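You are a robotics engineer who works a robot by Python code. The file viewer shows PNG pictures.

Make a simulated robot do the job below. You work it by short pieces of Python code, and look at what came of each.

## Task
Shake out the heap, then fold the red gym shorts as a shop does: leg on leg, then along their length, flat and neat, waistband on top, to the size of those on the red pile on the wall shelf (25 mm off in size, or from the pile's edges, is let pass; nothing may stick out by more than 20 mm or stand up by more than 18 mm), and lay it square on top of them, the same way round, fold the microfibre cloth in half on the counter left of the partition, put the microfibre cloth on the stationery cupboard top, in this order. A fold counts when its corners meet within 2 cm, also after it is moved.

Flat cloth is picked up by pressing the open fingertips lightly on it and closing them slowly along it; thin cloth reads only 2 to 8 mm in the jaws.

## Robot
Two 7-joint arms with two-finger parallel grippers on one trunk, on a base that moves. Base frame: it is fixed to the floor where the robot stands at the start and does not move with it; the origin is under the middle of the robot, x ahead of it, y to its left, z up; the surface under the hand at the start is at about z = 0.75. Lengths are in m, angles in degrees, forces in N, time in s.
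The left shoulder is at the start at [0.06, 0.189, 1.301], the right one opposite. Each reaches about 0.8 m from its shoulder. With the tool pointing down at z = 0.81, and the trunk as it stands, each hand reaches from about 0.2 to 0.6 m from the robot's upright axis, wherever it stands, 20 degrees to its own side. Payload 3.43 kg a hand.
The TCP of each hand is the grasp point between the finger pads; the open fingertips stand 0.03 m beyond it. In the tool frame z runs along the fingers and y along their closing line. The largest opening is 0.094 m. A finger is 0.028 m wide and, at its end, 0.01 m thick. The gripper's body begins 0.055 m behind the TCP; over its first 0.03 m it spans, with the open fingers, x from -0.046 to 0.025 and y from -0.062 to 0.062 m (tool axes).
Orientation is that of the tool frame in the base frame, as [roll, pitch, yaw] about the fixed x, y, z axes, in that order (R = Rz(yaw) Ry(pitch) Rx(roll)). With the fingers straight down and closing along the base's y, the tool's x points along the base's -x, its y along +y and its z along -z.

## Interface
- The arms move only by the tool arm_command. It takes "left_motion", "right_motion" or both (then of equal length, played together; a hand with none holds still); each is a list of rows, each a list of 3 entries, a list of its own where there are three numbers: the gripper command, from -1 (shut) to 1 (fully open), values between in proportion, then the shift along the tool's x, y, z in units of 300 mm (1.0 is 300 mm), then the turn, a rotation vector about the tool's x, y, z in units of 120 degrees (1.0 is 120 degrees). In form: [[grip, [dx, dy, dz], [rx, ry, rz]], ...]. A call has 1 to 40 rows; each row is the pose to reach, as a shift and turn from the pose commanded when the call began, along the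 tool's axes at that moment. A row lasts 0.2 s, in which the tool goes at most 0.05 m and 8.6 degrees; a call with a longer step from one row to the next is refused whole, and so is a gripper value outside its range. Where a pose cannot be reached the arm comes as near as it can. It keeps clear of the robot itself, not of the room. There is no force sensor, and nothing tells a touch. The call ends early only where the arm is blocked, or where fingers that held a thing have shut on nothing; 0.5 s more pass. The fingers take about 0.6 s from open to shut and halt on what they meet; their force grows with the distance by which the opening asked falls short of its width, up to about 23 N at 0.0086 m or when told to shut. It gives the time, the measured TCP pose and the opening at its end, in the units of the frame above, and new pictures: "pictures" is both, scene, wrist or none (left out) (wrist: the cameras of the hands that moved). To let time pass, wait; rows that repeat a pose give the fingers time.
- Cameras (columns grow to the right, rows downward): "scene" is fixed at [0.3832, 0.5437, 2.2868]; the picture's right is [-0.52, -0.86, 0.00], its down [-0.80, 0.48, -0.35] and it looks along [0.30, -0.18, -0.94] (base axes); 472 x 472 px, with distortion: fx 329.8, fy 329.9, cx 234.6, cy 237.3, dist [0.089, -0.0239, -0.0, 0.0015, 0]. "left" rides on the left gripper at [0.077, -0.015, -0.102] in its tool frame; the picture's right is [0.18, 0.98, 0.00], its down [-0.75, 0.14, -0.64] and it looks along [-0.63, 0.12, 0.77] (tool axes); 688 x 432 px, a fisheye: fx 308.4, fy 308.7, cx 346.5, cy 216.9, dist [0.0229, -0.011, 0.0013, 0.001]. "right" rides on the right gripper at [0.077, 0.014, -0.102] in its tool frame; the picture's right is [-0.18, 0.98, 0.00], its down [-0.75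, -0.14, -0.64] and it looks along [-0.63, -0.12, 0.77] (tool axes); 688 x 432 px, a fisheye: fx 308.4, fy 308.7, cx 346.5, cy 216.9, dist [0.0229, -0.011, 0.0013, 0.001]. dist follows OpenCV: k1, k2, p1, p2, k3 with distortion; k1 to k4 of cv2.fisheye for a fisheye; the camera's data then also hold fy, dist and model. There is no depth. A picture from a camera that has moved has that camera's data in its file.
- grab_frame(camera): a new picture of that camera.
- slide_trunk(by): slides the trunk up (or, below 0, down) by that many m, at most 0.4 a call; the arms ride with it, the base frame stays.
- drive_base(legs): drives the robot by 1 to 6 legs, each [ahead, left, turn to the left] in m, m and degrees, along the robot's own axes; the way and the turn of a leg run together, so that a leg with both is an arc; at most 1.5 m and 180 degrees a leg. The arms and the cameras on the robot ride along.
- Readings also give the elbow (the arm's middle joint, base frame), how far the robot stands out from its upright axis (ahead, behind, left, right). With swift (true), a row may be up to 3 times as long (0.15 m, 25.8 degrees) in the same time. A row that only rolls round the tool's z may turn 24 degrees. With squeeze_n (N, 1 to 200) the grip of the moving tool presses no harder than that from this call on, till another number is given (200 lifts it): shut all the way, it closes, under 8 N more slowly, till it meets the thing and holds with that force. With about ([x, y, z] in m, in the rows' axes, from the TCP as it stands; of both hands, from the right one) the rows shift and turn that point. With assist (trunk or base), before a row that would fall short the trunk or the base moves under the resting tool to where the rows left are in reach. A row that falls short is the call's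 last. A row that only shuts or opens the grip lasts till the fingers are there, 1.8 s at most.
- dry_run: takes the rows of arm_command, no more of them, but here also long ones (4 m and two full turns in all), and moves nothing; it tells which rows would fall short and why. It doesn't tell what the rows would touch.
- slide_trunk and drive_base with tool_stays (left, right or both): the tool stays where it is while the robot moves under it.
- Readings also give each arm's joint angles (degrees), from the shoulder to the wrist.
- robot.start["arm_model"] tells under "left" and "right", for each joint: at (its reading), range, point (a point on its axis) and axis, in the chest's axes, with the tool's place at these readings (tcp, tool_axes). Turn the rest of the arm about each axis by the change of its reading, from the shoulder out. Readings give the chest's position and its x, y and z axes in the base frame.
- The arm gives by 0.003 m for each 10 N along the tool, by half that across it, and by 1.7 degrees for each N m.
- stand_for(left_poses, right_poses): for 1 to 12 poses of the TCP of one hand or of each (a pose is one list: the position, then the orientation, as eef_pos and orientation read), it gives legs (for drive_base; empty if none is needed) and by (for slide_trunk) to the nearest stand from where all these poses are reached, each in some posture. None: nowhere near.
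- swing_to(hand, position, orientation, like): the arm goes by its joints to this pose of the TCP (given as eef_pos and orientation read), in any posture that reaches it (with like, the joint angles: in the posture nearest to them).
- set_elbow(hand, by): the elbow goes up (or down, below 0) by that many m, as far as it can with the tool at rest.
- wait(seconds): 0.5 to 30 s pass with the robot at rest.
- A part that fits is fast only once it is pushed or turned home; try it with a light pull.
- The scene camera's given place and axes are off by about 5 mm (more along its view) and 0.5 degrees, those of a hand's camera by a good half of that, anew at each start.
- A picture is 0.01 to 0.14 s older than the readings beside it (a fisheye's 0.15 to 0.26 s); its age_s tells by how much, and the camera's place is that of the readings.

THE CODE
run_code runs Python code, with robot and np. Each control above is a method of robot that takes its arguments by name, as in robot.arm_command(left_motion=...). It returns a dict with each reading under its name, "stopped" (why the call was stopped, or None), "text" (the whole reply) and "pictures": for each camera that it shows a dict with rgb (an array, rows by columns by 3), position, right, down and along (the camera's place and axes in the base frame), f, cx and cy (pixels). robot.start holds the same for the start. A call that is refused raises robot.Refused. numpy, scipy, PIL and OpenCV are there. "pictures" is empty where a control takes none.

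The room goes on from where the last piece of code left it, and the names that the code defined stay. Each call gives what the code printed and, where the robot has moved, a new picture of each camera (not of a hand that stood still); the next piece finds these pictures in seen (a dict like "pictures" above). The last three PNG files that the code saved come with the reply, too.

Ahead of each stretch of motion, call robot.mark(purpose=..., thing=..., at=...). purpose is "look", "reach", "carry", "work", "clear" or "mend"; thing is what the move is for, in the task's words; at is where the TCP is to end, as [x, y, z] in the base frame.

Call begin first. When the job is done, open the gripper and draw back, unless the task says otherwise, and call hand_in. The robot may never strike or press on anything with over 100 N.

Request:
begin()

```text
The code runs in /workdir/runs/start0.
time_s: 0.0
left_eef_pos: [0.2859, 0.0392, 1.0328]
left_orientation: [-179.8, 0.2, -180.0]
left_grip_width: 0.0939
left_joint angles: [-33.5, 34.0, 15.6, 130.1, -27.0, -0.1, 60.4]
left_elbow: [0.2539, 0.0609, 1.509]
right_eef_pos: [0.3078, -0.2735, 1.0575]
right_orientation: [179.8, -0.6, -179.9]
right_grip_width: 0.0939
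right_joint angles: [18.8, 8.1, 46.9, 113.0, -0.1, 12.7, -18.8]
right_elbow: [0.2232, -0.2438, 1.521]
trunk travel left (down, up): [-0.873, 0.117]
robot x, y, heading: [-0.0013, 0.0023, -0.0]
stands out: [0.36, 0.23, 0.28, 0.34]
chest position: [0.0015, -0.0011, 1.3001]
chest axes: [[1.0, 0.0, -0.0011], [0.0, 1.0, 0.0008], [0.0011, -0.0008, 1.0]]
at 0 s; pictures: scene, right, left
```

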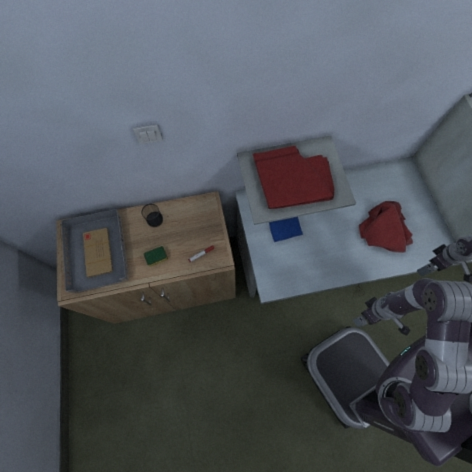

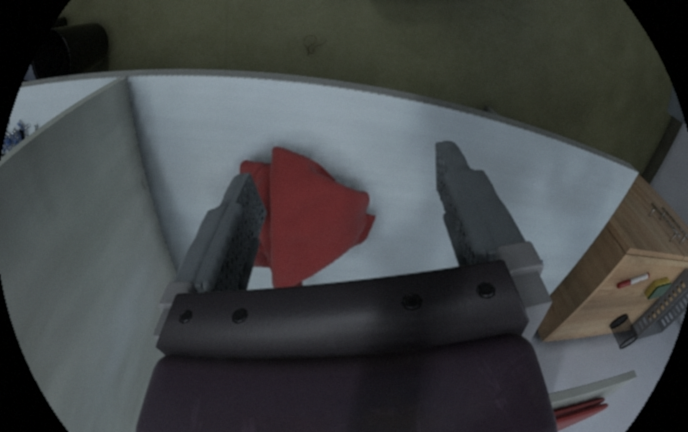

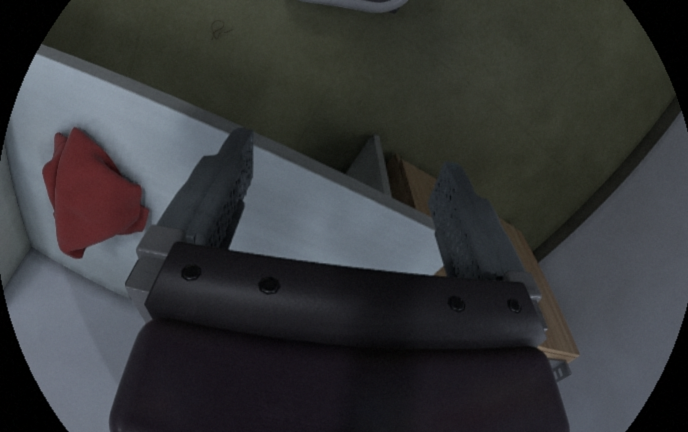

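```python
import cv2, json, os
from PIL import Image
print(robot.start.keys())
for k,v in robot.start.items():
    if k not in ('pictures','text'): print(k, v)
P=robot.start['pictures']
for c in P:
    print(c, {k:(v if k!='rgb' else v.shape) for k,v in P[c].items()})
im=Image.fromarray(P['scene']['rgb'])
im.crop((220,100,472,330)).resize((252*5,230*5),Image.BICUBIC).save('a.png')
im.resize((472*3,472*3),Image.BICUBIC).save('b.png')
print([m for m in dir(robot) if not m.startswith('_')])
```

```text
dict_keys(['stopped', 'text', 'time_s', 'left_eef_pos', 'left_orientation', 'left_grip_width', 'left_joint angles', 'left_elbow', 'right_eef_pos', 'right_orientation', 'right_grip_width', 'right_joint angles', 'right_elbow', 'trunk travel left (down, up)', 'robot x, y, heading', 'stands out', 'chest position', 'chest axes', 'pictures', 'arm_model'])
stopped None
time_s 0.0
left_eef_pos [0.2859, 0.0392, 1.0328]
left_orientation [-179.8, 0.2, -180.0]
left_grip_width 0.0939
left_joint angles [-33.5, 34.0, 15.6, 130.1, -27.0, -0.1, 60.4]
left_elbow [0.2539, 0.0609, 1.509]
right_eef_pos [0.3078, -0.2735, 1.0575]
right_orientation [179.8, -0.6, -179.9]
right_grip_width 0.0939
right_joint angles [18.8, 8.1, 46.9, 113.0, -0.1, 12.7, -18.8]
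right_elbow [0.2232, -0.2438, 1.521]
trunk travel left (down, up) [-0.873, 0.117]
robot x, y, heading [-0.0013, 0.0023, -0.0]
stands out [0.36, 0.23, 0.28, 0.34]
chest position [0.0015, -0.0011, 1.3001]
chest axes [[1.0, 0.0, -0.0011], [0.0, 1.0, 0.0008], [0.0011, -0.0008, 1.0]]
arm_model {'left': {'at': [-33.45, 34.02, 15.62, 130.09, -26.96, -0.09, 60.45], 'range': [[-129.0, 129.0], [-18.0, 155.0], [-26.0, 95.0], [2.0, 147.0], [-164.0, 164.0], [-115.0, 55.0], [-172.0, 172.0]], 'point': [[0.0586, 0.1898, -0.0997], [0.0585, 0.1899, 0.0003], [0.1325, 0.1411, 0.132], [0.2521, 0.062, 0.2086], [0.2815, 0.0426, 0.1223], [0.2824, 0.042, -0.0616], [0.2828, 0.0416, -0.1316]], 'axis': [[-0.0011, 0.0008, 1.0], [0.5513, 0.8343, -0.0001], [0.5513, 0.8343, -0.0001], [0.5513, 0.8343, -0.0001], [-0.0051, 0.0035, 1.0], [0.8696, 0.4938, 0.0027], [-0.0059, 0.0049, 1.0]], 'slides': [False, False, False, False, False, False, False], 'tcp': [0.2836, 0.041, -0.2666], 'tool_axes': [[-1.0, -0.0006, -0.0059], [-0.0006, 1.0, -0.0049], [0.0059, -0.0049, -1.0]]}, 'right': {'at': [18.75, 8.06, 46.88, 112.98, -0.06, 12.67, -18.76], 'range': [[-129.0, 129.0], [-18.0, 155.0], [-26.0, 95.0], [2.0, 147.0], [-164.0, 164.0], [-115.0, 55.0], [-172.0, 172.0]], 'point': [[0.0586, -0.1878, -0.0994], [0.0585, -0.1878, 0.0006], [0.0794, -0.1948, 0.1578], [0.2213, -0.2429, 0.2208], [0.2706, -0.2597, 0.1435], [0.3073, -0.2722, -0.0363], [0.3066, -0.2721, -0.1063]], 'axis': [[0.0011, -0.0008, -1.0], [0.3215, 0.9469, -0.0004], [0.3215, 0.9469, -0.0004], [0.3215, 0.9469, -0.0004], [0.1992, -0.0681, -0.9776], [0.3205, 0.9473, -0.0006], [-0.0088, 0.0023, -1.0]], 'slides': [False, False, False, False, False, False, False], 'tcp': [0.3055, -0.2717, -0.2413], 'tool_axes': [[-1.0, -0.0012, 0.0088], [-0.0012, 1.0, 0.0023], [-0.0088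, 0.0023, -1.0]]}}
scene {'position': array([0.3832, 0.5437, 2.2868]), 'right': array([-0.5158, -0.8567,  0.    ]), 'down': array([-0.8013,  0.4824, -0.3539]), 'along': array([ 0.3032, -0.1825, -0.9353]), 'f': 329.8, 'cx': 234.6, 'cy': 237.3, 'fy': 329.9, 'dist': array([ 0.089 , -0.0239, -0.    ,  0.0015,  0.    ]), 'model': 'radial', 'age_s': 0.043, 'rgb': (472, 472, 3)}
right {'position': array([ 0.2313, -0.2594,  1.1597]), 'right': array([0.183 , 0.9831, 0.0027]), 'down': array([ 0.7602, -0.1433,  0.6337]), 'along': array([ 0.6234, -0.1139, -0.7736]), 'f': 308.4, 'cx': 346.5, 'cy': 216.9, 'fy': 308.7, 'dist': array([ 0.0229, -0.011 ,  0.0013,  0.001 ]), 'model': 'fisheye', 'age_s': 0.219, 'rgb': (432, 688, 3)}
left {'position': array([0.2075, 0.0248, 1.1342]), 'right': array([-0.1845,  0.9828, -0.0037]), 'down': array([0.7505, 0.1433, 0.6451]), 'along': array([ 0.6345,  0.1163, -0.7642]), 'f': 308.4, 'cx': 346.5, 'cy': 216.9, 'fy': 308.7, 'dist': array([ 0.0229, -0.011 ,  0.0013,  0.001 ]), 'model': 'fisheye', 'age_s': 0.227, 'rgb': (432, 688, 3)}
['Refused', 'start']
at 0 s; pictures: a.png, b.png
```

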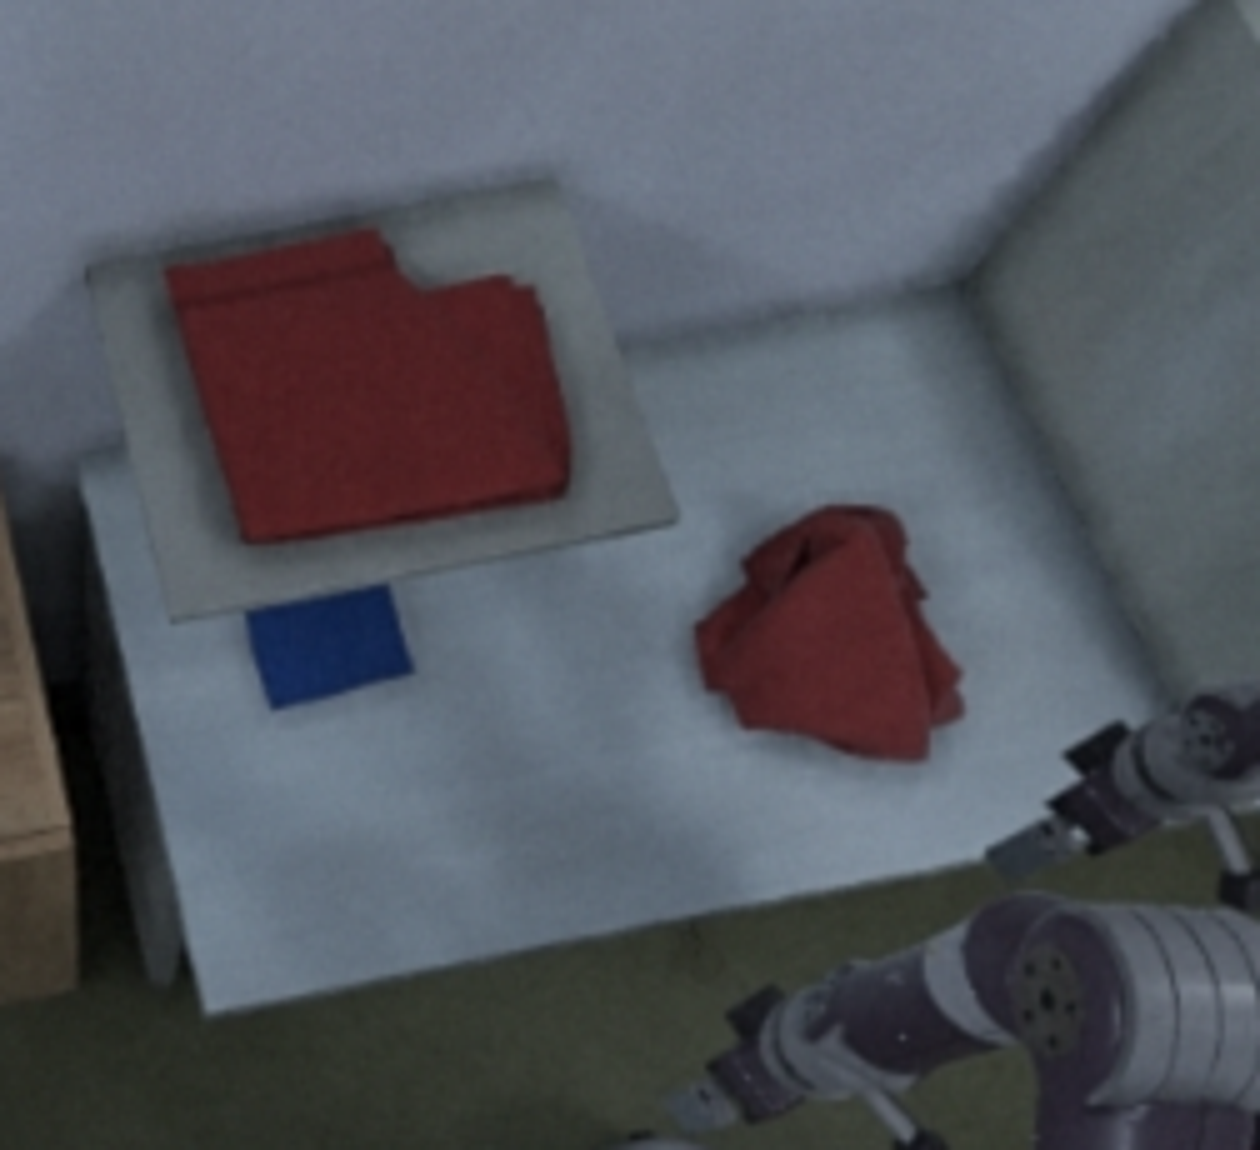

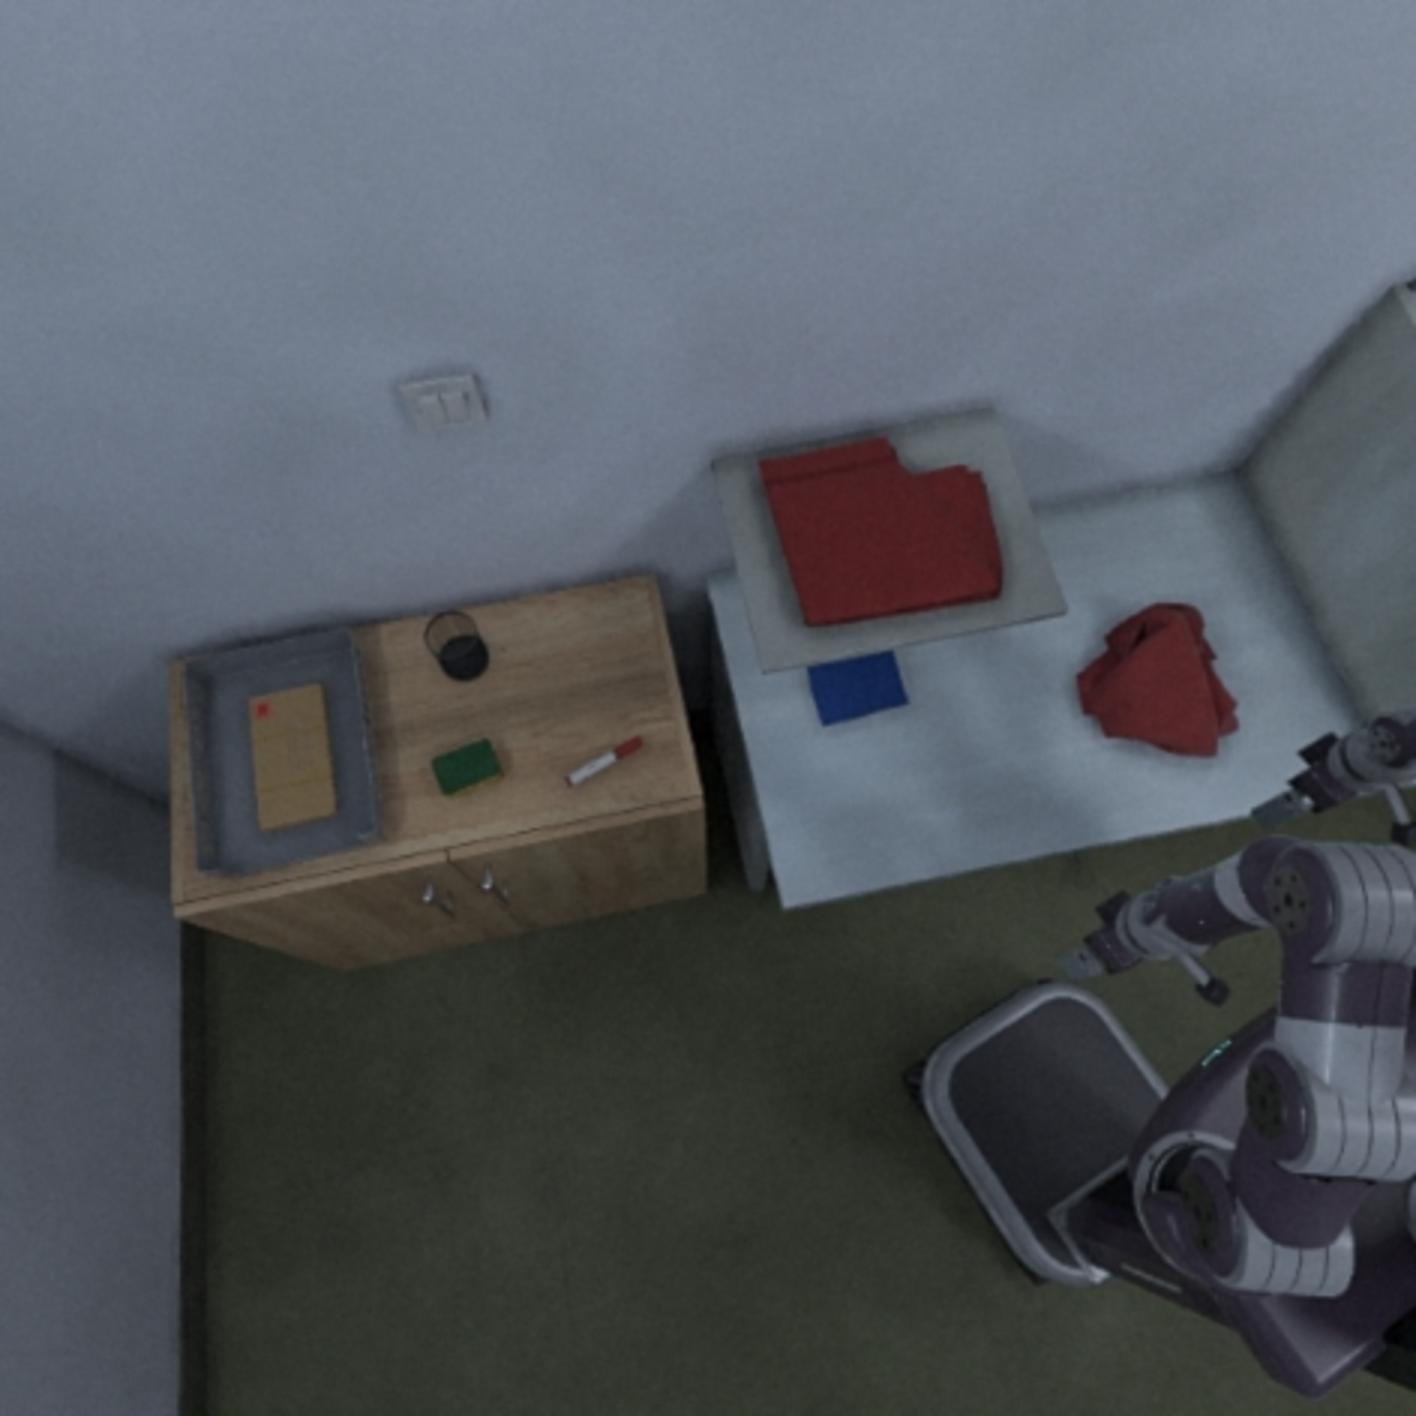

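```python
from scipy.spatial.transform import Rotation as Rot
np.set_printoptions(precision=4, suppress=True)
def Kof(c): return np.array([[c['f'],0,c['cx']],[0,c.get('fy',c['f']),c['cy']],[0,0,1.]])
def Rof(c):
    M=np.stack([c['right'],c['down'],c['along']],1); U,_,V=np.linalg.svd(M); return U@V
def ray(c,uv):
    uv=np.array(uv,float).reshape(-1,1,2)
    if c.get('model')=='fisheye':
        xy=((uv[:,0]-[c['cx'],c['cy']])/[c['f'],c['fy']]); td=np.linalg.norm(xy,axis=1); k=c['dist']; th=td.copy()
        for _ in range(20):
            th=td/(1+k[0]*th**2+k[1]*th**4+k[2]*th**6+k[3]*th**8)
        d=np.c_[xy/np.maximum(td,1e-9)[:,None]*np.sin(th)[:,None],np.cos(th)]
    else:
        xy=cv2.undistortPoints(uv,Kof(c),np.array(c['dist'])).reshape(-1,2)
        d=np.c_[xy,np.ones(len(xy))]
    d=d@Rof(c).T
    return d/np.linalg.norm(d,axis=1)[:,None]
def onz(c,uv,z):
    d=ray(c,uv); p=np.array(c['position']); return p+d*((z-p[2])/d[:,2])[:,None]
def proj(c,X):
    X=np.array(X,float).reshape(-1,3); Y=(X-c['position'])@Rof(c)
    if c.get('model')=='fisheye':
        r=np.hypot(Y[:,0],Y[:,1]); th=np.arctan2(r,Y[:,2]); k=c['dist']
        td=th*(1+k[0]*th**2+k[1]*th**4+k[2]*th**6+k[3]*th**8)
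        return Y[:,:2]/np.maximum(r,1e-9)[:,None]*td[:,None]*[c['f'],c['fy']]+[c['cx'],c['cy']]
    x=Y[:,0]/Y[:,2]; y=Y[:,1]/Y[:,2]; k1,k2,p1,p2,k3=c['dist']; r2=x*x+y*y; g=1+k1*r2+k2*r2**2+k3*r2**3
    return np.c_[(x*g+2*p1*x*y+p2*(r2+2*x*x))*c['f']+c['cx'],(y*g+p1*(r2+2*y*y)+2*p2*x*y)*c['fy']+c['cy']]
def tri(obs):
    A=np.zeros((3,3)); b=np.zeros(3); L=[]
    for c,uv in obs:
        d=ray(c,uv)[0]; M=np.eye(3)-np.outer(d,d); A+=M; b+=M@c['position']; L.append((M,c['position']))
    X=np.linalg.solve(A,b); return X,[round(float(np.linalg.norm(M@(X-p))),4) for M,p in L]
S0=P['scene'];R0=P['right'];L0=P['left']
f=lambda u,v:(220+(u+.5)/5-.5,100+(v+.5)/5-.5)
print('counter front-left', tri([(S0,f(206,1018)),(R0,(637,174))]))
for z in (0.75,):
    print(onz(S0,[f(206,1018),f(985,860),f(80,467),f(965,288),f(1165,700)],z))
    print(onz(R0,[(637,174),(128,77),(400,97)],z))
    print(onz(L0,[(36,50),(430,226),(34,250)],z))
    print('cloth',onz(S0,[f(272,710),f(414,672),f(388,586),f(247,614)],z))
    print('heap',onz(S0,[f(700,630),f(925,757),f(850,510),f(960,700)],z+.02))
Image.fromarray(R0['rgb']).resize((688*2,432*2),Image.BICUBIC).save('a.png')
Image.fromarray(L0['rgb']).resize((688*2,432*2),Image.BICUBIC).save('b.png')
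```

```text
counter front-left (array([0.5478, 0.3051, 0.7547]), [0.0083, 0.0083])
[[ 0.5407  0.3079  0.75  ]
 [ 0.2959 -0.3963  0.75  ]
 [ 1.0913  0.1114  0.75  ]
 [ 0.7836 -0.8016  0.75  ]
 [ 0.3315 -0.6467  0.75  ]]
[[ 0.56    0.31    0.75  ]
 [ 0.233  -0.5933  0.75  ]
 [ 0.3676 -0.2095  0.75  ]]
[[ 0.2715 -0.4803  0.75  ]
 [ 0.5198  0.2273  0.75  ]
 [ 0.8251 -0.7993  0.75  ]]
cloth [[ 0.7613  0.0885  0.75  ]
 [ 0.7223 -0.0544  0.75  ]
 [ 0.8128 -0.086   0.75  ]
 [ 0.8607  0.0531  0.75  ]]
heap [[ 0.6107 -0.3104  0.77  ]
 [ 0.4006 -0.4057  0.77  ]
 [ 0.6379 -0.5176  0.77  ]
 [ 0.4279 -0.4719  0.77  ]]
at 0 s; pictures: a.png, b.png
```

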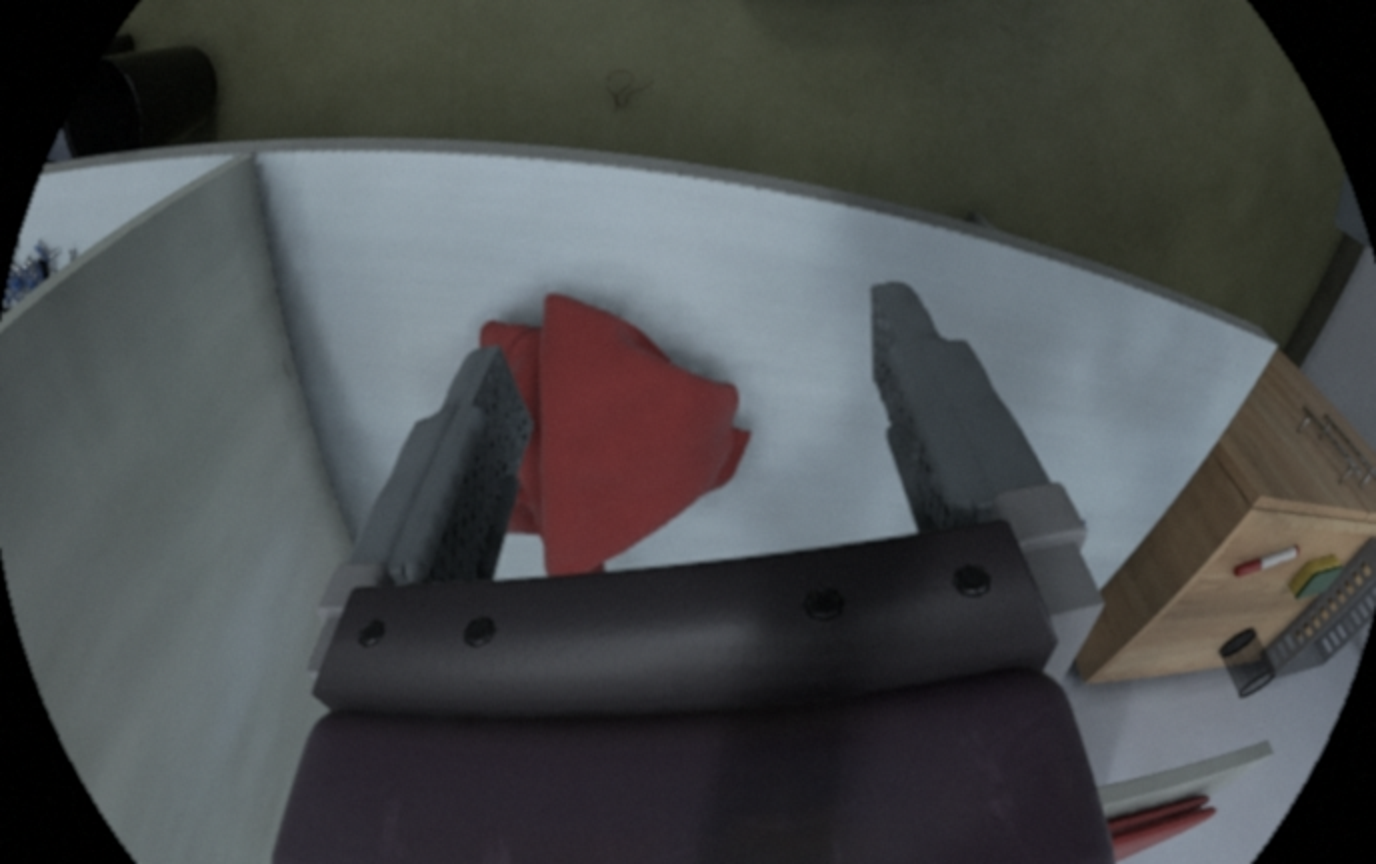

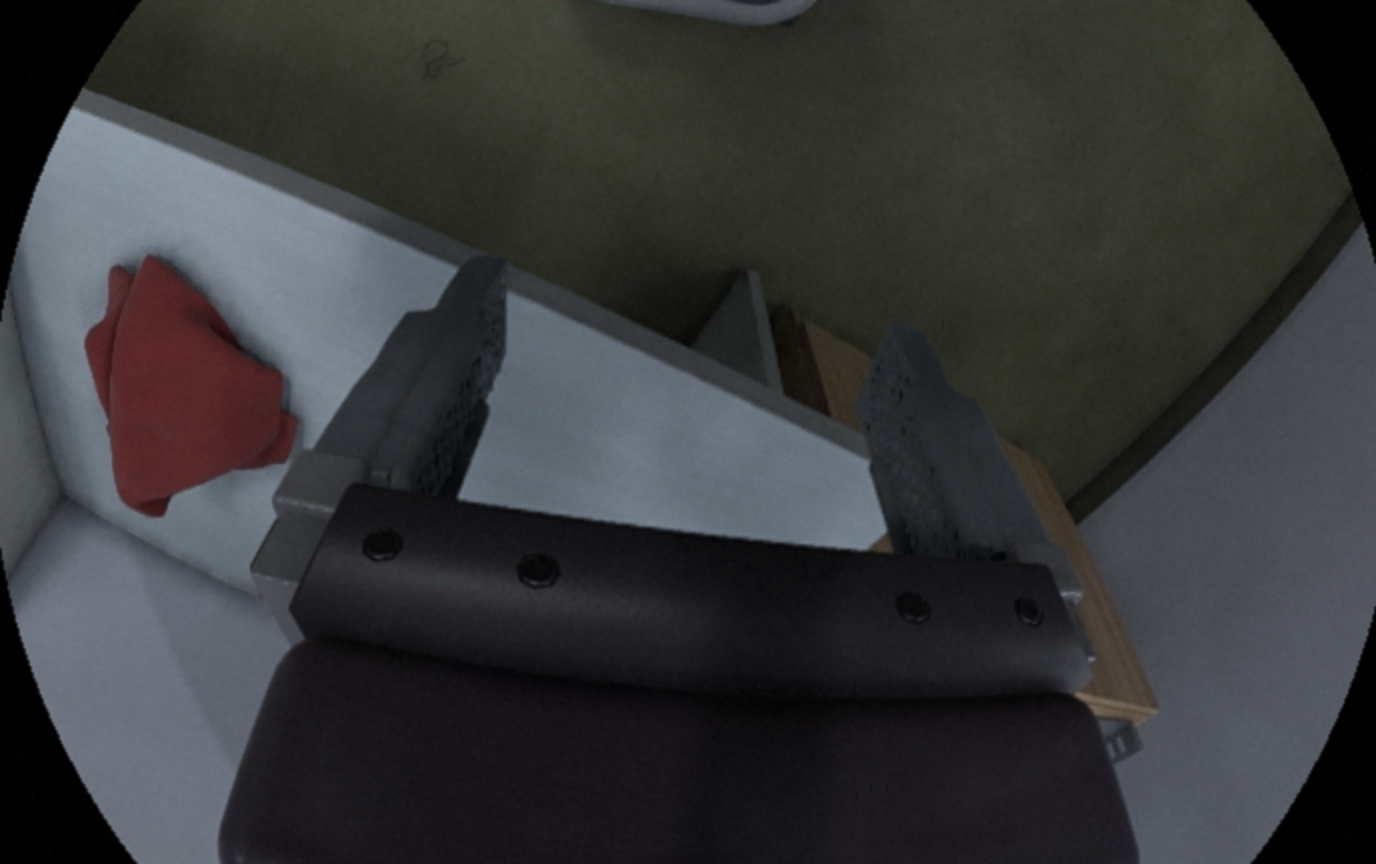

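```python
TH=np.radians(-19.5)
EU=np.array([np.cos(TH),np.sin(TH),0]); EV=np.array([-np.sin(TH),np.cos(TH),0]); EZ=np.array([0,0,1.])
RC=np.stack([EU,EV,EZ],1)
def W(p): return np.array(p,float)@RC.T
def C(p): return np.array(p,float)@RC
print('shelf FL',[ (C(x),e) for x,e in [tri([(S0,f(172,622)),(R0,(635.5,375))])]])
print('pile FL',[ (C(x),e) for x,e in [tri([(S0,f(243,540)),(R0,(607,405))])]])
print('cup FR',[ (C(x),e) for x,e in [tri([(S0,(703/3,797/3)),(R0,(1260/2,497/2))])]])
print('cup FL',[ (C(x),e) for x,e in [tri([(S0,(174/3,908/3)),(L0,(1157/2,710/2))])]])
print('pen',[ (C(x),e) for x,e in [tri([(S0,(641/3,741/3)),(R0,(1235/2,572/2))])]])
print('cup BR',[ (C(x),e) for x,e in [tri([(S0,(656/3,576/3)),(R0,(1085/2,682/2))])]])
print('heap pt',[ (C(x),e) for x,e in [tri([(S0,f(927,757)),(R0,(550/2,295/2)),(L0,(150/2,256/2))])]])
print('back corner',[ (C(x),e) for x,e in [tri([(S0,f(965,288)),(L0,(32,248))])]])
print(C(onz(S0,[f(206,1018),f(985,860),f(80,467),f(965,288),f(1165,700)],.75)))
print(C(onz(R0,[(637,174),(128,77),(400,97)],.75)))
def ortho(c,z,ur,vr,s=1000,grid=0.05,gain=1.4,name=None):
    us=np.arange(ur[1],ur[0],-1/s); vs=np.arange(vr[1],vr[0],-1/s)
    U,V=np.meshgrid(us,vs,indexing='ij')
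    X=W(np.stack([U,V,np.full_like(U,z)],-1).reshape(-1,3))
    p=proj(c,X).reshape(*U.shape,2).astype(np.float32)
    o=cv2.remap(c['rgb'],p[...,0],p[...,1],cv2.INTER_CUBIC)
    o=np.clip(o*float(gain),0,255).astype(np.uint8).copy()
    if grid:
        ov=o.copy()
        for u in np.arange(np.ceil(ur[0]/grid)*grid,ur[1],grid):
            r=int(round((ur[1]-u)*s)); cv2.line(ov,(0,r),(o.shape[1],r),(255,255,0),1); cv2.putText(o,'%.2f'%u,(2,r-2),0,.4,(255,255,255),1);cv2.putText(ov,'%.2f'%u,(2,r-2),0,.4,(255,255,255),1)
        for v in np.arange(np.ceil(vr[0]/grid)*grid,vr[1],grid):
            r=int(round((vr[1]-v)*s)); cv2.line(ov,(r,0),(r,o.shape[0]),(255,255,0),1); cv2.putText(o,'%.2f'%v,(r+1,12),0,.4,(255,255,255),1);cv2.putText(ov,'%.2f'%v,(r+1,12),0,.4,(255,255,255),1)
        o=cv2.addWeighted(o,.75,ov,.25,0)
    if name: Image.fromarray(o).save(name)
    return o
_=ortho(S0,.75,(0.3,1.1),(-0.65,0.6),name='a.png')
```

```text
shelf FL [(array([0.6746, 0.4589, 1.0718]), [0.0045, 0.0045])]
pile FL [(array([0.7201, 0.3921, 1.1008]), [0.0042, 0.0042])]
cup FR [(array([0.5876, 0.5585, 0.8054]), [0.0035, 0.0035])]
cup FL [(array([0.5848, 1.35  , 0.7981]), [0.0015, 0.0015])]
pen [(array([0.7033, 0.6338, 0.8132]), [0.0054, 0.0054])]
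cup BR [(array([0.9891, 0.5569, 0.8014]), [0.002, 0.002])]
heap pt [(array([ 0.5121, -0.2383,  0.7712]), [0.01, 0.0031, 0.0083])]
back corner [(array([ 0.9959, -0.4665,  0.7721]), [0.0099, 0.0099])]
[[ 0.4069  0.4708  0.75  ]
 [ 0.4112 -0.2748  0.75  ]
 [ 0.9915  0.4693  0.75  ]
 [ 1.0063 -0.4941  0.75  ]
 [ 0.5283 -0.4989  0.75  ]]
[[ 0.4244  0.4791  0.75  ]
 [ 0.4177 -0.4815  0.75  ]
 [ 0.4164 -0.0748  0.75  ]]
at 0 s; pictures: a.png
```

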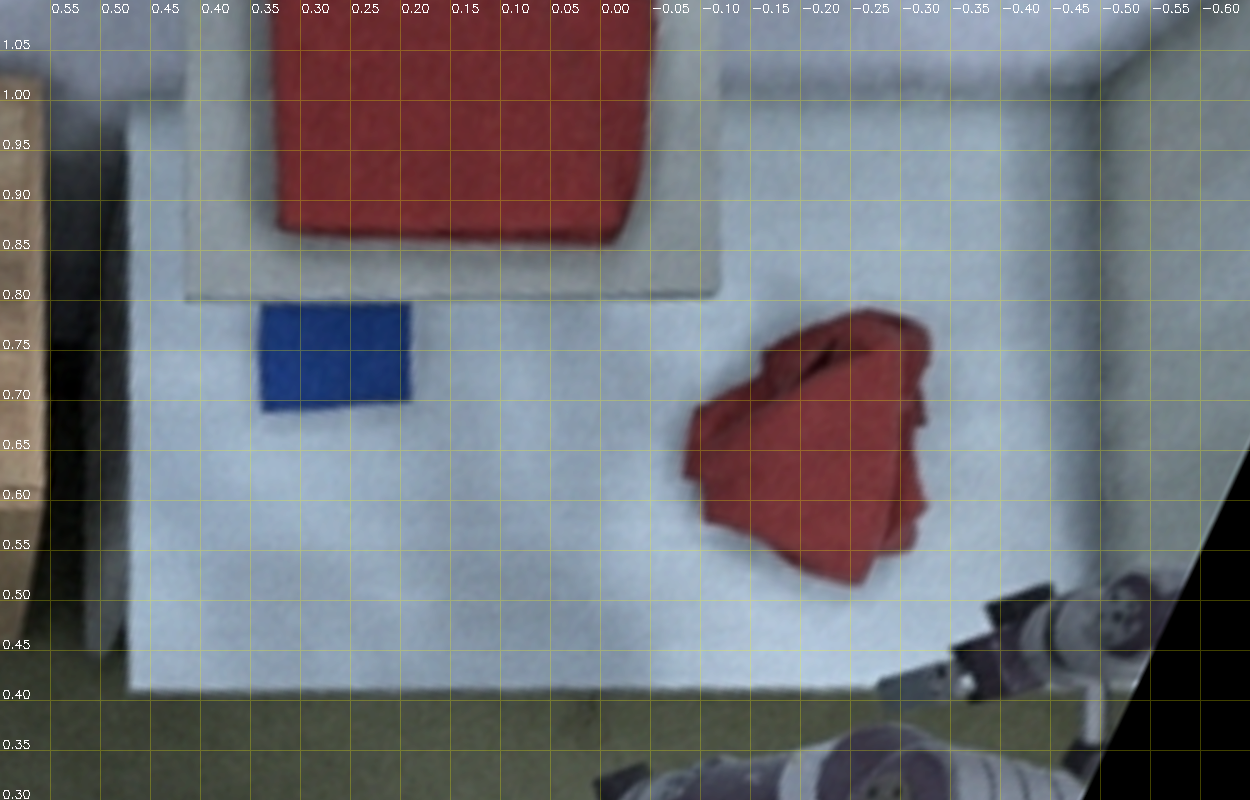

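```python
def grab(cam,n=1):
    ims=[]
    for i in range(n):
        r=robot.grab_frame(camera=cam); c=r['pictures'][cam]; ims.append(c['rgb'].astype(np.float32))
    c=dict(c); c['rgb']=np.clip(np.mean(ims,0)+.5,0,255).astype(np.uint8); return c
S1=grab('scene',8)
_=ortho(S1,1.10,(0.62,1.05),(0.0,0.5),s=2200,gain=2,name='a.png')
_=ortho(S1,.78,(0.45,0.85),(-0.42,0.02),s=2200,gain=1.8,name='b.png')
_=ortho(S1,.80,(0.5,1.05),(0.45,1.4),s=1200,gain=1.5,name='c.png')
```

```text
at 0 s; pictures: a.png, b.png, c.png
```

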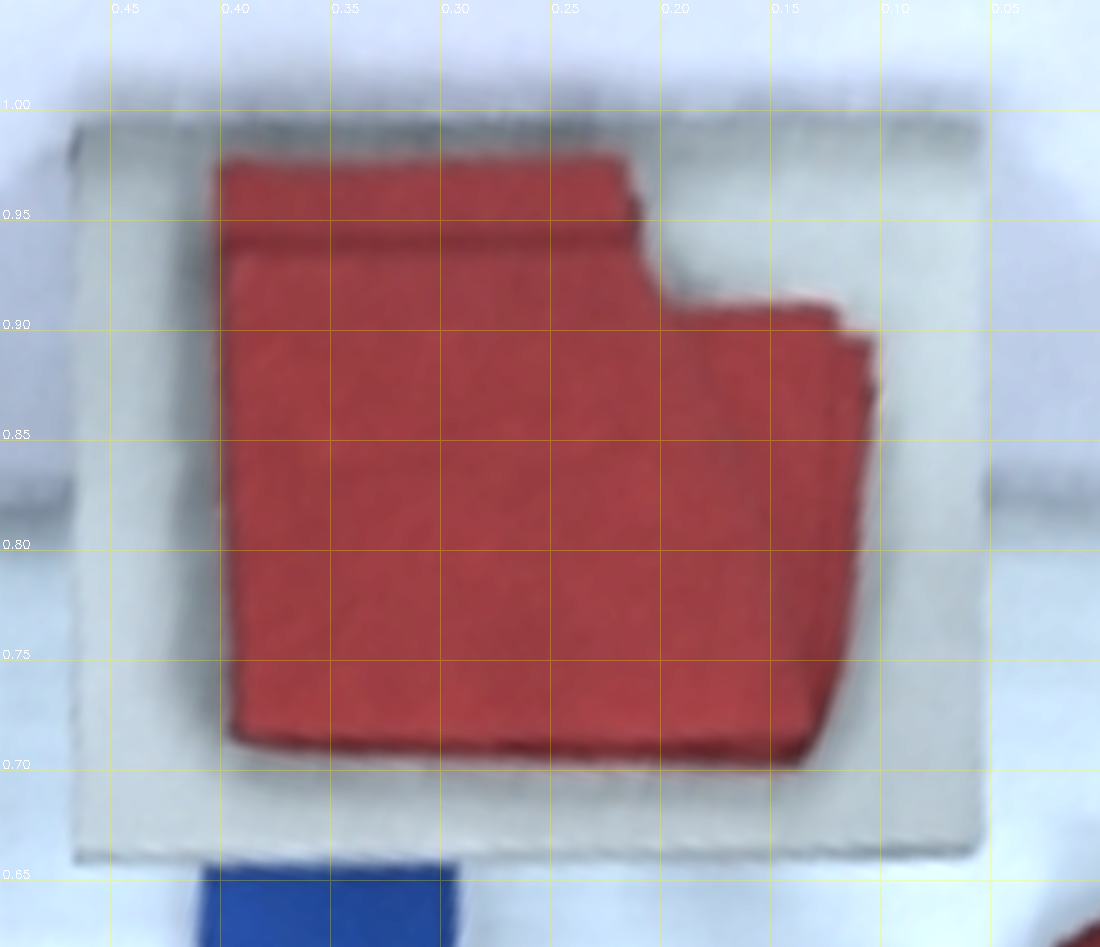

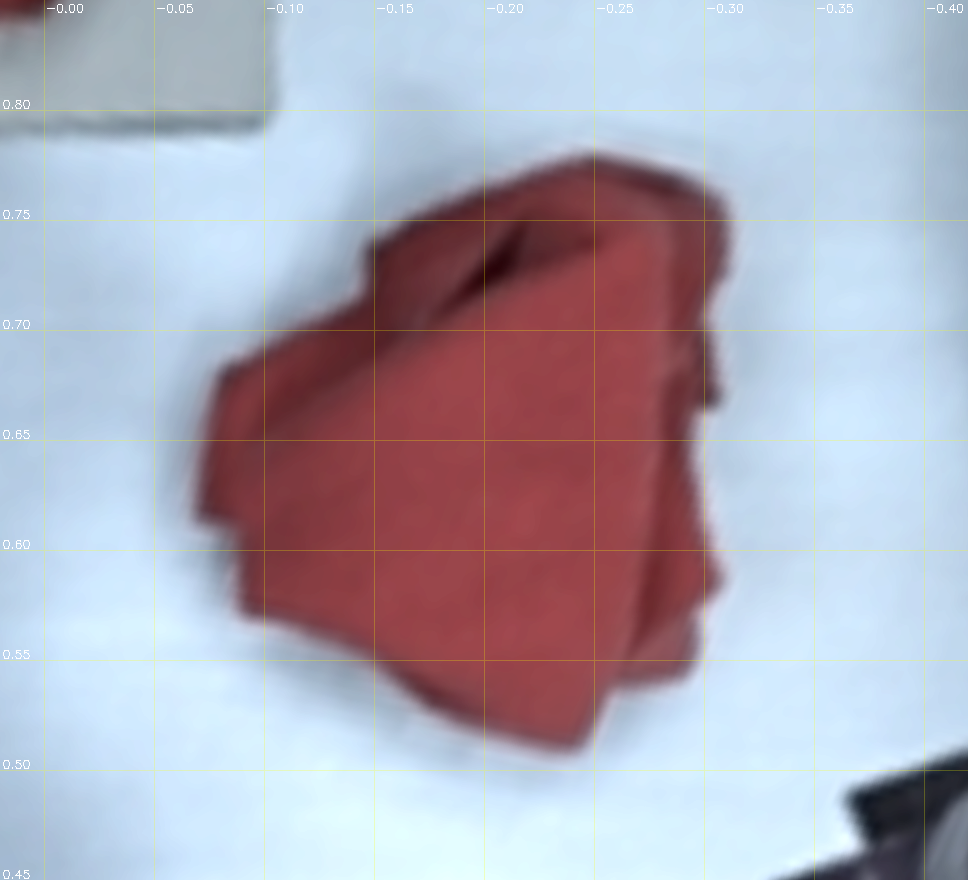

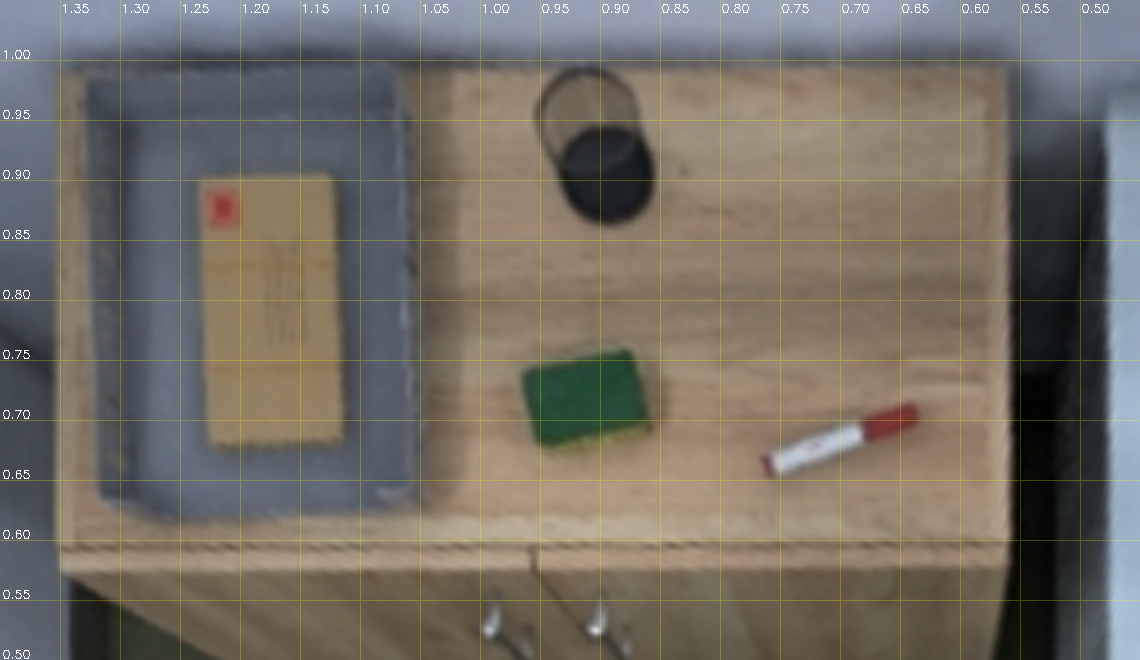

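```python
for z in (0.1,0.2,0.3):
    print(z,onz(S1,np.array([(1050,985),(920,1085),(1080,1280),(975,1015)])/3,z))
print(tri([(S1,(1050/3,985/3)),(L0,(780/2,22/2))]))
print('counter side panel foot',C(onz(S1,[f(160,985)],0)),C(onz(L0,[(750/2,272/2)],0)))
R1=grab('right',6); L1=grab('left',6)
def crop(c,box,s=4,gain=1.6,name='a.png',gamma=1.0):
    a=c['rgb'][box[1]:box[3],box[0]:box[2]].astype(np.float32)
    a=cv2.resize(a,None,fx=s,fy=s,interpolation=cv2.INTER_CUBIC)
    a=255*np.clip(a*gain/255,0,1)**gamma
    Image.fromarray(a.astype(np.uint8)).save(name)
crop(R1,(220,130,400,310),6,1.8,'a.png'); crop(L1,(20,110,180,280),6,2.2,'b.png'); crop(S1,(290,230,472,472),4,2.2,'c.png')
```

```text
0.1 [[ 0.1893 -0.1902  0.1   ]
 [ 0.1683  0.1592  0.1   ]
 [-0.2544  0.1008  0.1   ]
 [ 0.2199 -0.019   0.1   ]]
0.2 [[ 0.1982 -0.1567  0.2   ]
 [ 0.1781  0.1768  0.2   ]
 [-0.2253  0.1211  0.2   ]
 [ 0.2273  0.0068  0.2   ]]
0.3 [[ 0.207  -0.1231  0.3   ]
 [ 0.1879  0.1943  0.3   ]
 [-0.1961  0.1413  0.3   ]
 [ 0.2348  0.0325  0.3   ]]
(array([0.2326, 0.0599, 0.8317]), [0.0221, 0.0221])
counter side panel foot [[0.5742 0.4399 0.    ]] [[0.5921 0.4552 0.    ]]
at 0 s; pictures: a.png, b.png, c.png
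```

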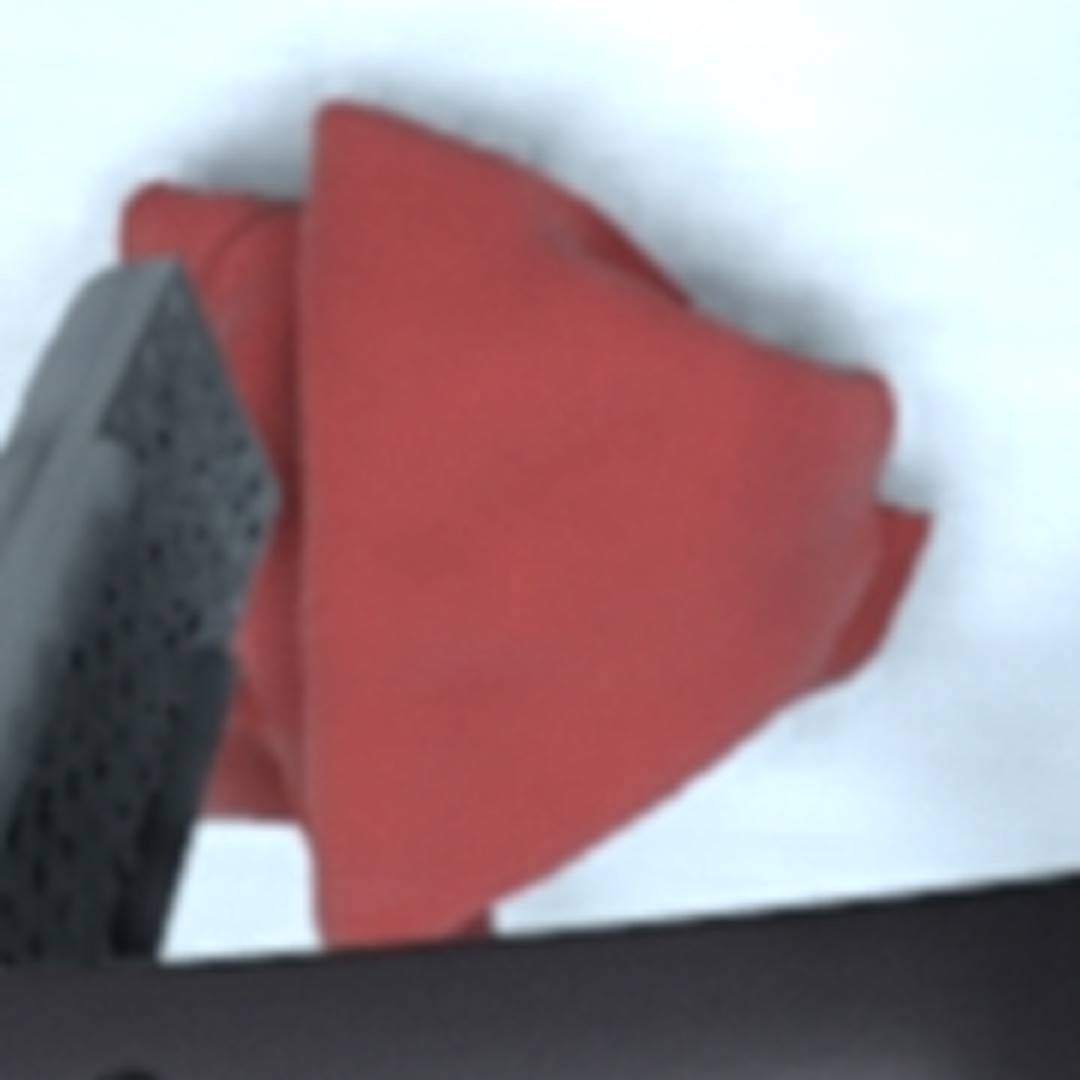

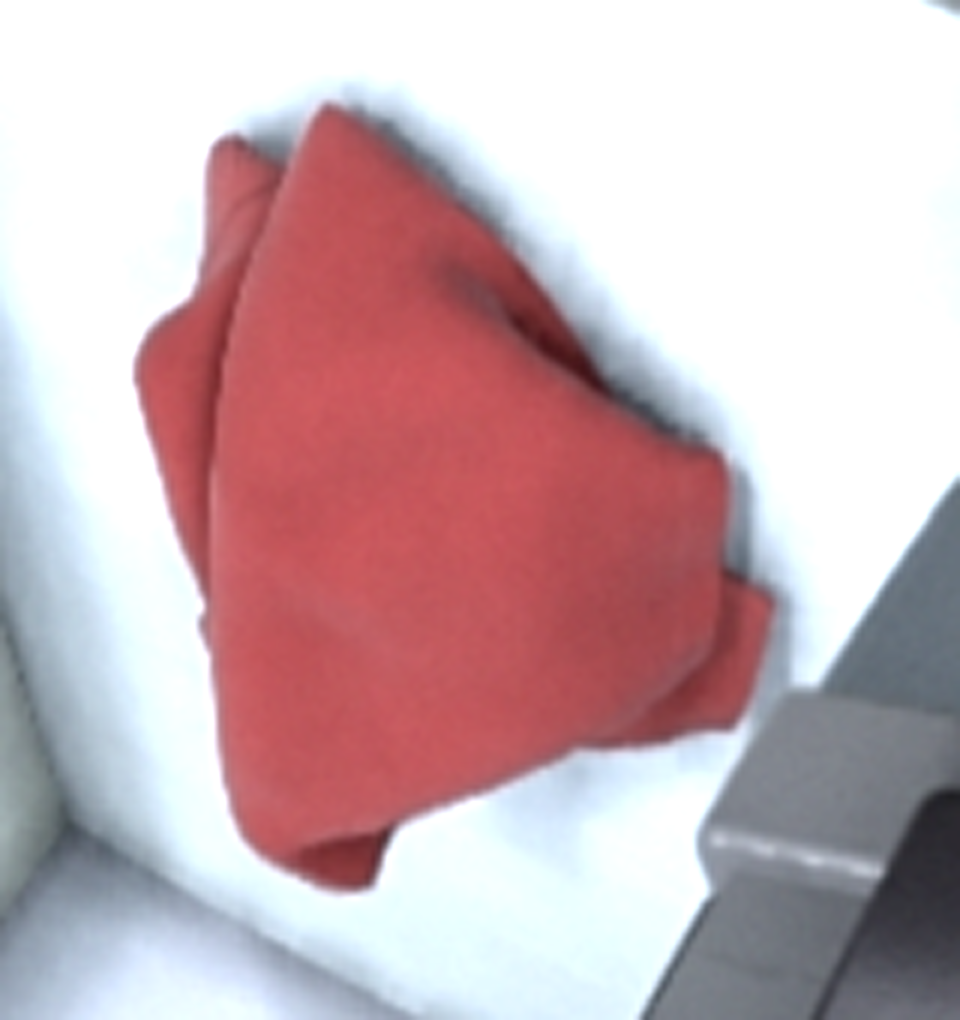

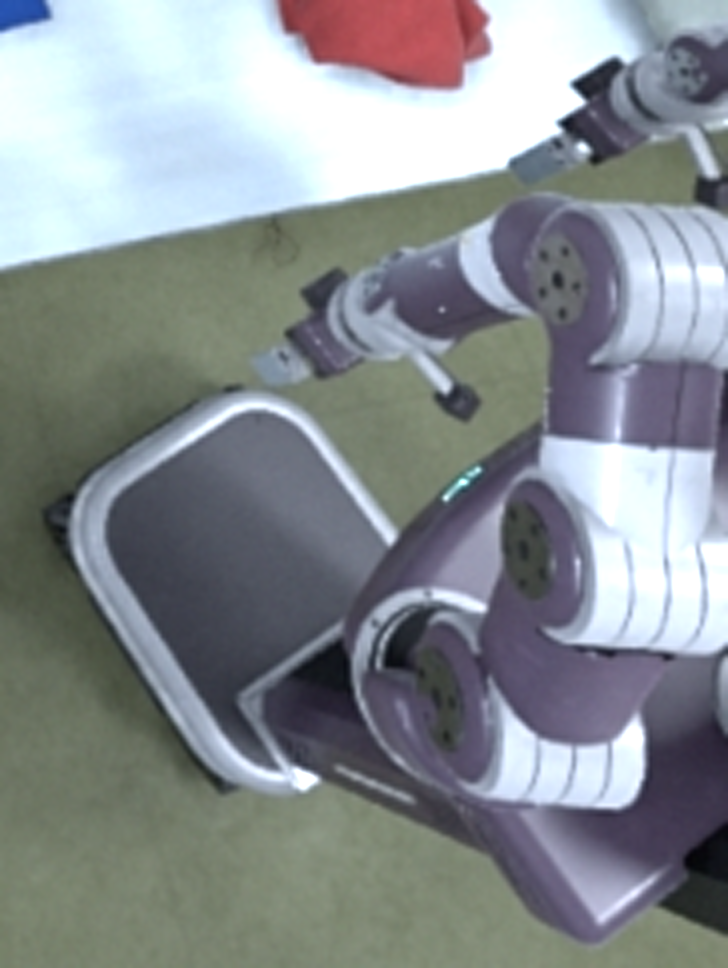

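```python
import time
from scipy.interpolate import PchipInterpolator
from scipy.spatial.transform import Slerp
ST={'r':robot.start}
CMD={}
GR={'left':1.0,'right':1.0}
def meas(h,r=None):
    r=r or ST['r']
    return C(r[h+'_eef_pos']), RC.T@Rot.from_euler('xyz',r[h+'_orientation'],degrees=True).as_matrix()
def sync(hs=('left','right')):
    for h in hs: CMD[h]=meas(h)
sync()
def upd(r):
    if 'left_eef_pos' in r and 'right_eef_pos' in r: ST['r']=r
    else:
        d=dict(ST['r']); d.update(r); ST['r']=d
    return r
def unit(a): a=np.array(a,float); return a/np.linalg.norm(a)
def ori(z,y):
    z=unit(z); y=np.array(y,float); y=unit(y-z*(y@z)); return np.stack([np.cross(y,z),y,z],1)
def RZ(a): return Rot.from_euler('z',a,degrees=True).as_matrix()
def RU(a): return Rot.from_euler('x',a,degrees=True).as_matrix()
def RV(a): return Rot.from_euler('y',a,degrees=True).as_matrix()
DOWN=ori([0,0,-1],[0,1,0])
def g_of(w): return float(np.clip(2*w/0.094-1,-1,1))
def tip2tcp(p,R): return np.array(p,float)-0.03*R[:,2]
def tip(h): p,R=meas(h); return p+0.03*R[:,2]
def status():
    r=ST['r']; b=r['robot x, y, heading']
    print('t',r['time_s'],'stopped',r['stopped'],'base',C([b[0],b[1],0])[:2],round(b[2]+19.5,1),'chest z',r['chest position'][2])
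    for h in ('left','right'):
        p,R=meas(h); print(' ',h,'tcp',p,'tip',tip(h),'z',R[:,2].round(2),'y',R[:,1].round(2),'w',r[h+'_grip_width'],'err',(p-CMD[h][0]).round(4),'\n      q',r[h+'_joint angles'],'elb',C(r[h+'_elbow']).round(3))
def plan(wps,v=0.04,w=8.0,ease=True):
    # wps: {hand:[(tcp pos,R,grip),...]} in counter axes -> {hand:[(p,R,g) per row]}
    hs=list(wps); K={h:[(CMD[h][0],CMD[h][1],GR[h])] for h in hs}
    for h in hs:
        for p,R,g in wps[h]:
            q=K[h][-1]; K[h].append((q[0] if p is None else np.array(p,float),q[1] if R is None else R,q[2] if g is None else g))
    n=len(K[hs[0]]); vs=v if np.ndim(v) else [v]*(n-1); T=[0]
    for i in range(1,n):
        d=max(max(np.linalg.norm(K[h][i][0]-K[h][i-1][0])/vs[i-1],np.degrees(Rot.from_matrix(K[h][i-1][1].T@K[h][i][1]).magnitude())/w) for h in hs)
        T.append(T[-1]+max(d,0.6))
    T=np.array(T); N=int(np.ceil(T[-1]))
    while True:
        s=np.arange(0,N+1)/N
        if ease and N>=4:
            a=min(0.3,1.5/N); vv=1/(1-a)
            s=np.where(s<a,vv*s*s/(2*a),np.where(s>1-a,1-vv*(1-s)**2/(2*a),vv*(s-a/2)))
        t=np.clip(s*T[-1],0,T[-1]); out={}; ok=True
        for h in hs:
            Pp=np.array([k[0] for k in K[h]]); Pp=PchipInterpolator(T,Pp)(t)
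            Rr=Slerp(T,Rot.from_matrix([k[1] for k in K[h]]))(t); G=np.interp(t,T,[k[2] for k in K[h]])
            if np.linalg.norm(np.diff(Pp,axis=0),axis=1).max()>0.0495 or np.degrees((Rr[:-1].inv()*Rr[1:]).magnitude()).max()>8.5: ok=False
            out[h]=[(Pp[i],Rr[i].as_matrix(),float(G[i])) for i in range(1,N+1)]
        if ok: return out
        N+=1
def rows_of(h,seq):
    p0,R0_=CMD[h]
    return [[float(np.clip(g,-1,1)),[float(x) for x in R0_.T@(p-p0)/0.3],[float(x) for x in np.degrees(Rot.from_matrix(R0_.T@R).as_rotvec())/120]] for p,R,g in seq]
def play(seqs,free=True,**kw):
    hs=list(seqs); N=len(seqs[hs[0]]); i=0
    while i<N:
        j=min(N,i+40)
        for k in range(i,j):
            if any(Rot.from_matrix(CMD[h][1].T@seqs[h][k][1]).magnitude()>np.radians(172) for h in hs): j=k; break
        r=upd(robot.arm_command(**{h+'_motion':rows_of(h,seqs[h][i:j]) for h in hs},**kw))
        for h in hs: CMD[h]=seqs[h][j-1][:2]; GR[h]=seqs[h][j-1][2]
        if r['stopped']:
            print('STOPPED',r['stopped']); status(); sync(hs); return r
        i=j
    ST['err']={h:meas(h)[0]-CMD[h][0] for h in hs}
    if free: sync(hs)
    return r
def go(left=None,right=None,v=0.04,w=8.0,free=True,ease=True,**kw):
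    wps={h:x for h,x in (('left',left),('right',right)) if x is not None}
    return play(plan(wps,v,w,ease),free,**kw)
def dry(left=None,right=None):
    wps={h:x for h,x in (('left',left),('right',right)) if x is not None}
    s=plan(wps); N=len(list(s.values())[0]); idx=np.unique(np.round(np.linspace(0,N-1,min(N,40))).astype(int))
    r=robot.dry_run(**{h+'_motion':rows_of(h,[s[h][i] for i in idx]) for h in s}); print(N,'rows:',r['text'][:900]); return r
def mark(purpose,thing,at): robot.mark(purpose=purpose,thing=thing,at=[float(round(x,3)) for x in W(at)])
def base_pose():
    b=ST['r']['robot x, y, heading']; return C([b[0],b[1],0])[:2], b[2]+19.5
def drive_to(*poses,**kw):
    p,hd=base_pose(); legs=[]
    for u,v,h in poses:
        d=RZ(-hd)@np.array([u-p[0],v-p[1],0]); a=np.radians(h-hd)
        if abs(a)>1e-3:   # way and turn run together: an arc
            M=np.array([[np.sin(a),-(1-np.cos(a))],[1-np.cos(a),np.sin(a)]])/a; d=np.linalg.solve(M,d[:2])
        legs.append([float(d[0]),float(d[1]),float(h-hd)]); p=np.array([u,v]); hd=h
    r=upd(robot.drive_base(legs=legs,**kw)); sync(); return r
def trunk(by,**kw):
    r=upd(robot.slide_trunk(by=float(by),**kw)); sync(); return r
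# partition height
def onv(c,uv,v):
    d=C(ray(c,uv)); p=C(c['position']); return p+d*((v-p[1])/d[:,1])[:,None]
def onu(c,uv,u):
    d=C(ray(c,uv)); p=C(c['position']); return p+d*((u-p[0])/d[:,0])[:,None]
print(onv(S1,[(465.5,96.5),(471,108)],-0.49))
print(onv(R1,[(124,80),(60,120),(2,166)],-0.49))
print(proj(S1,W([(0.5,-0.2,1.4),(0.5,-0.05,1.4),(0.5,-0.3,1.2),(0.6,-0.1,1.4),(0.35,-0.1,1.2)])))
status()
```

```text
[[ 1.0072 -0.49    1.1705]
 [ 0.9506 -0.49    1.1672]]
[[ 0.4221 -0.49    0.7504]
 [ 0.4238 -0.49    0.8962]
 [ 0.4249 -0.49    0.9963]]
[[497.0292 189.9766]
 [445.7098 199.7633]
 [481.5661 212.8357]
 [448.0068 167.4855]
 [443.4723 264.4505]]
t 0.0 stopped None base [-0.002   0.0017] 19.5 chest z 1.3001
  left tcp [0.2564 0.1324 1.0328] tip [0.2565 0.1323 1.0028] z [ 0. -0. -1.] y [-0.33  0.94 -0.  ] w 0.0939 err [0. 0. 0.] 
      q [-33.5, 34.0, 15.6, 130.1, -27.0, -0.1, 60.4] elb [0.219 0.142 1.509]
  right tcp [ 0.3814 -0.1551  1.0575] tip [ 0.3811 -0.1551  1.0275] z [-0.01 -0.   -1.  ] y [-0.34  0.94  0.  ] w 0.0939 err [0. 0. 0.] 
      q [18.8, 8.1, 46.9, 113.0, -0.1, 12.7, -18.8] elb [ 0.292 -0.155  1.521]
at 0 s; pictures: none, as the robot has not moved
```

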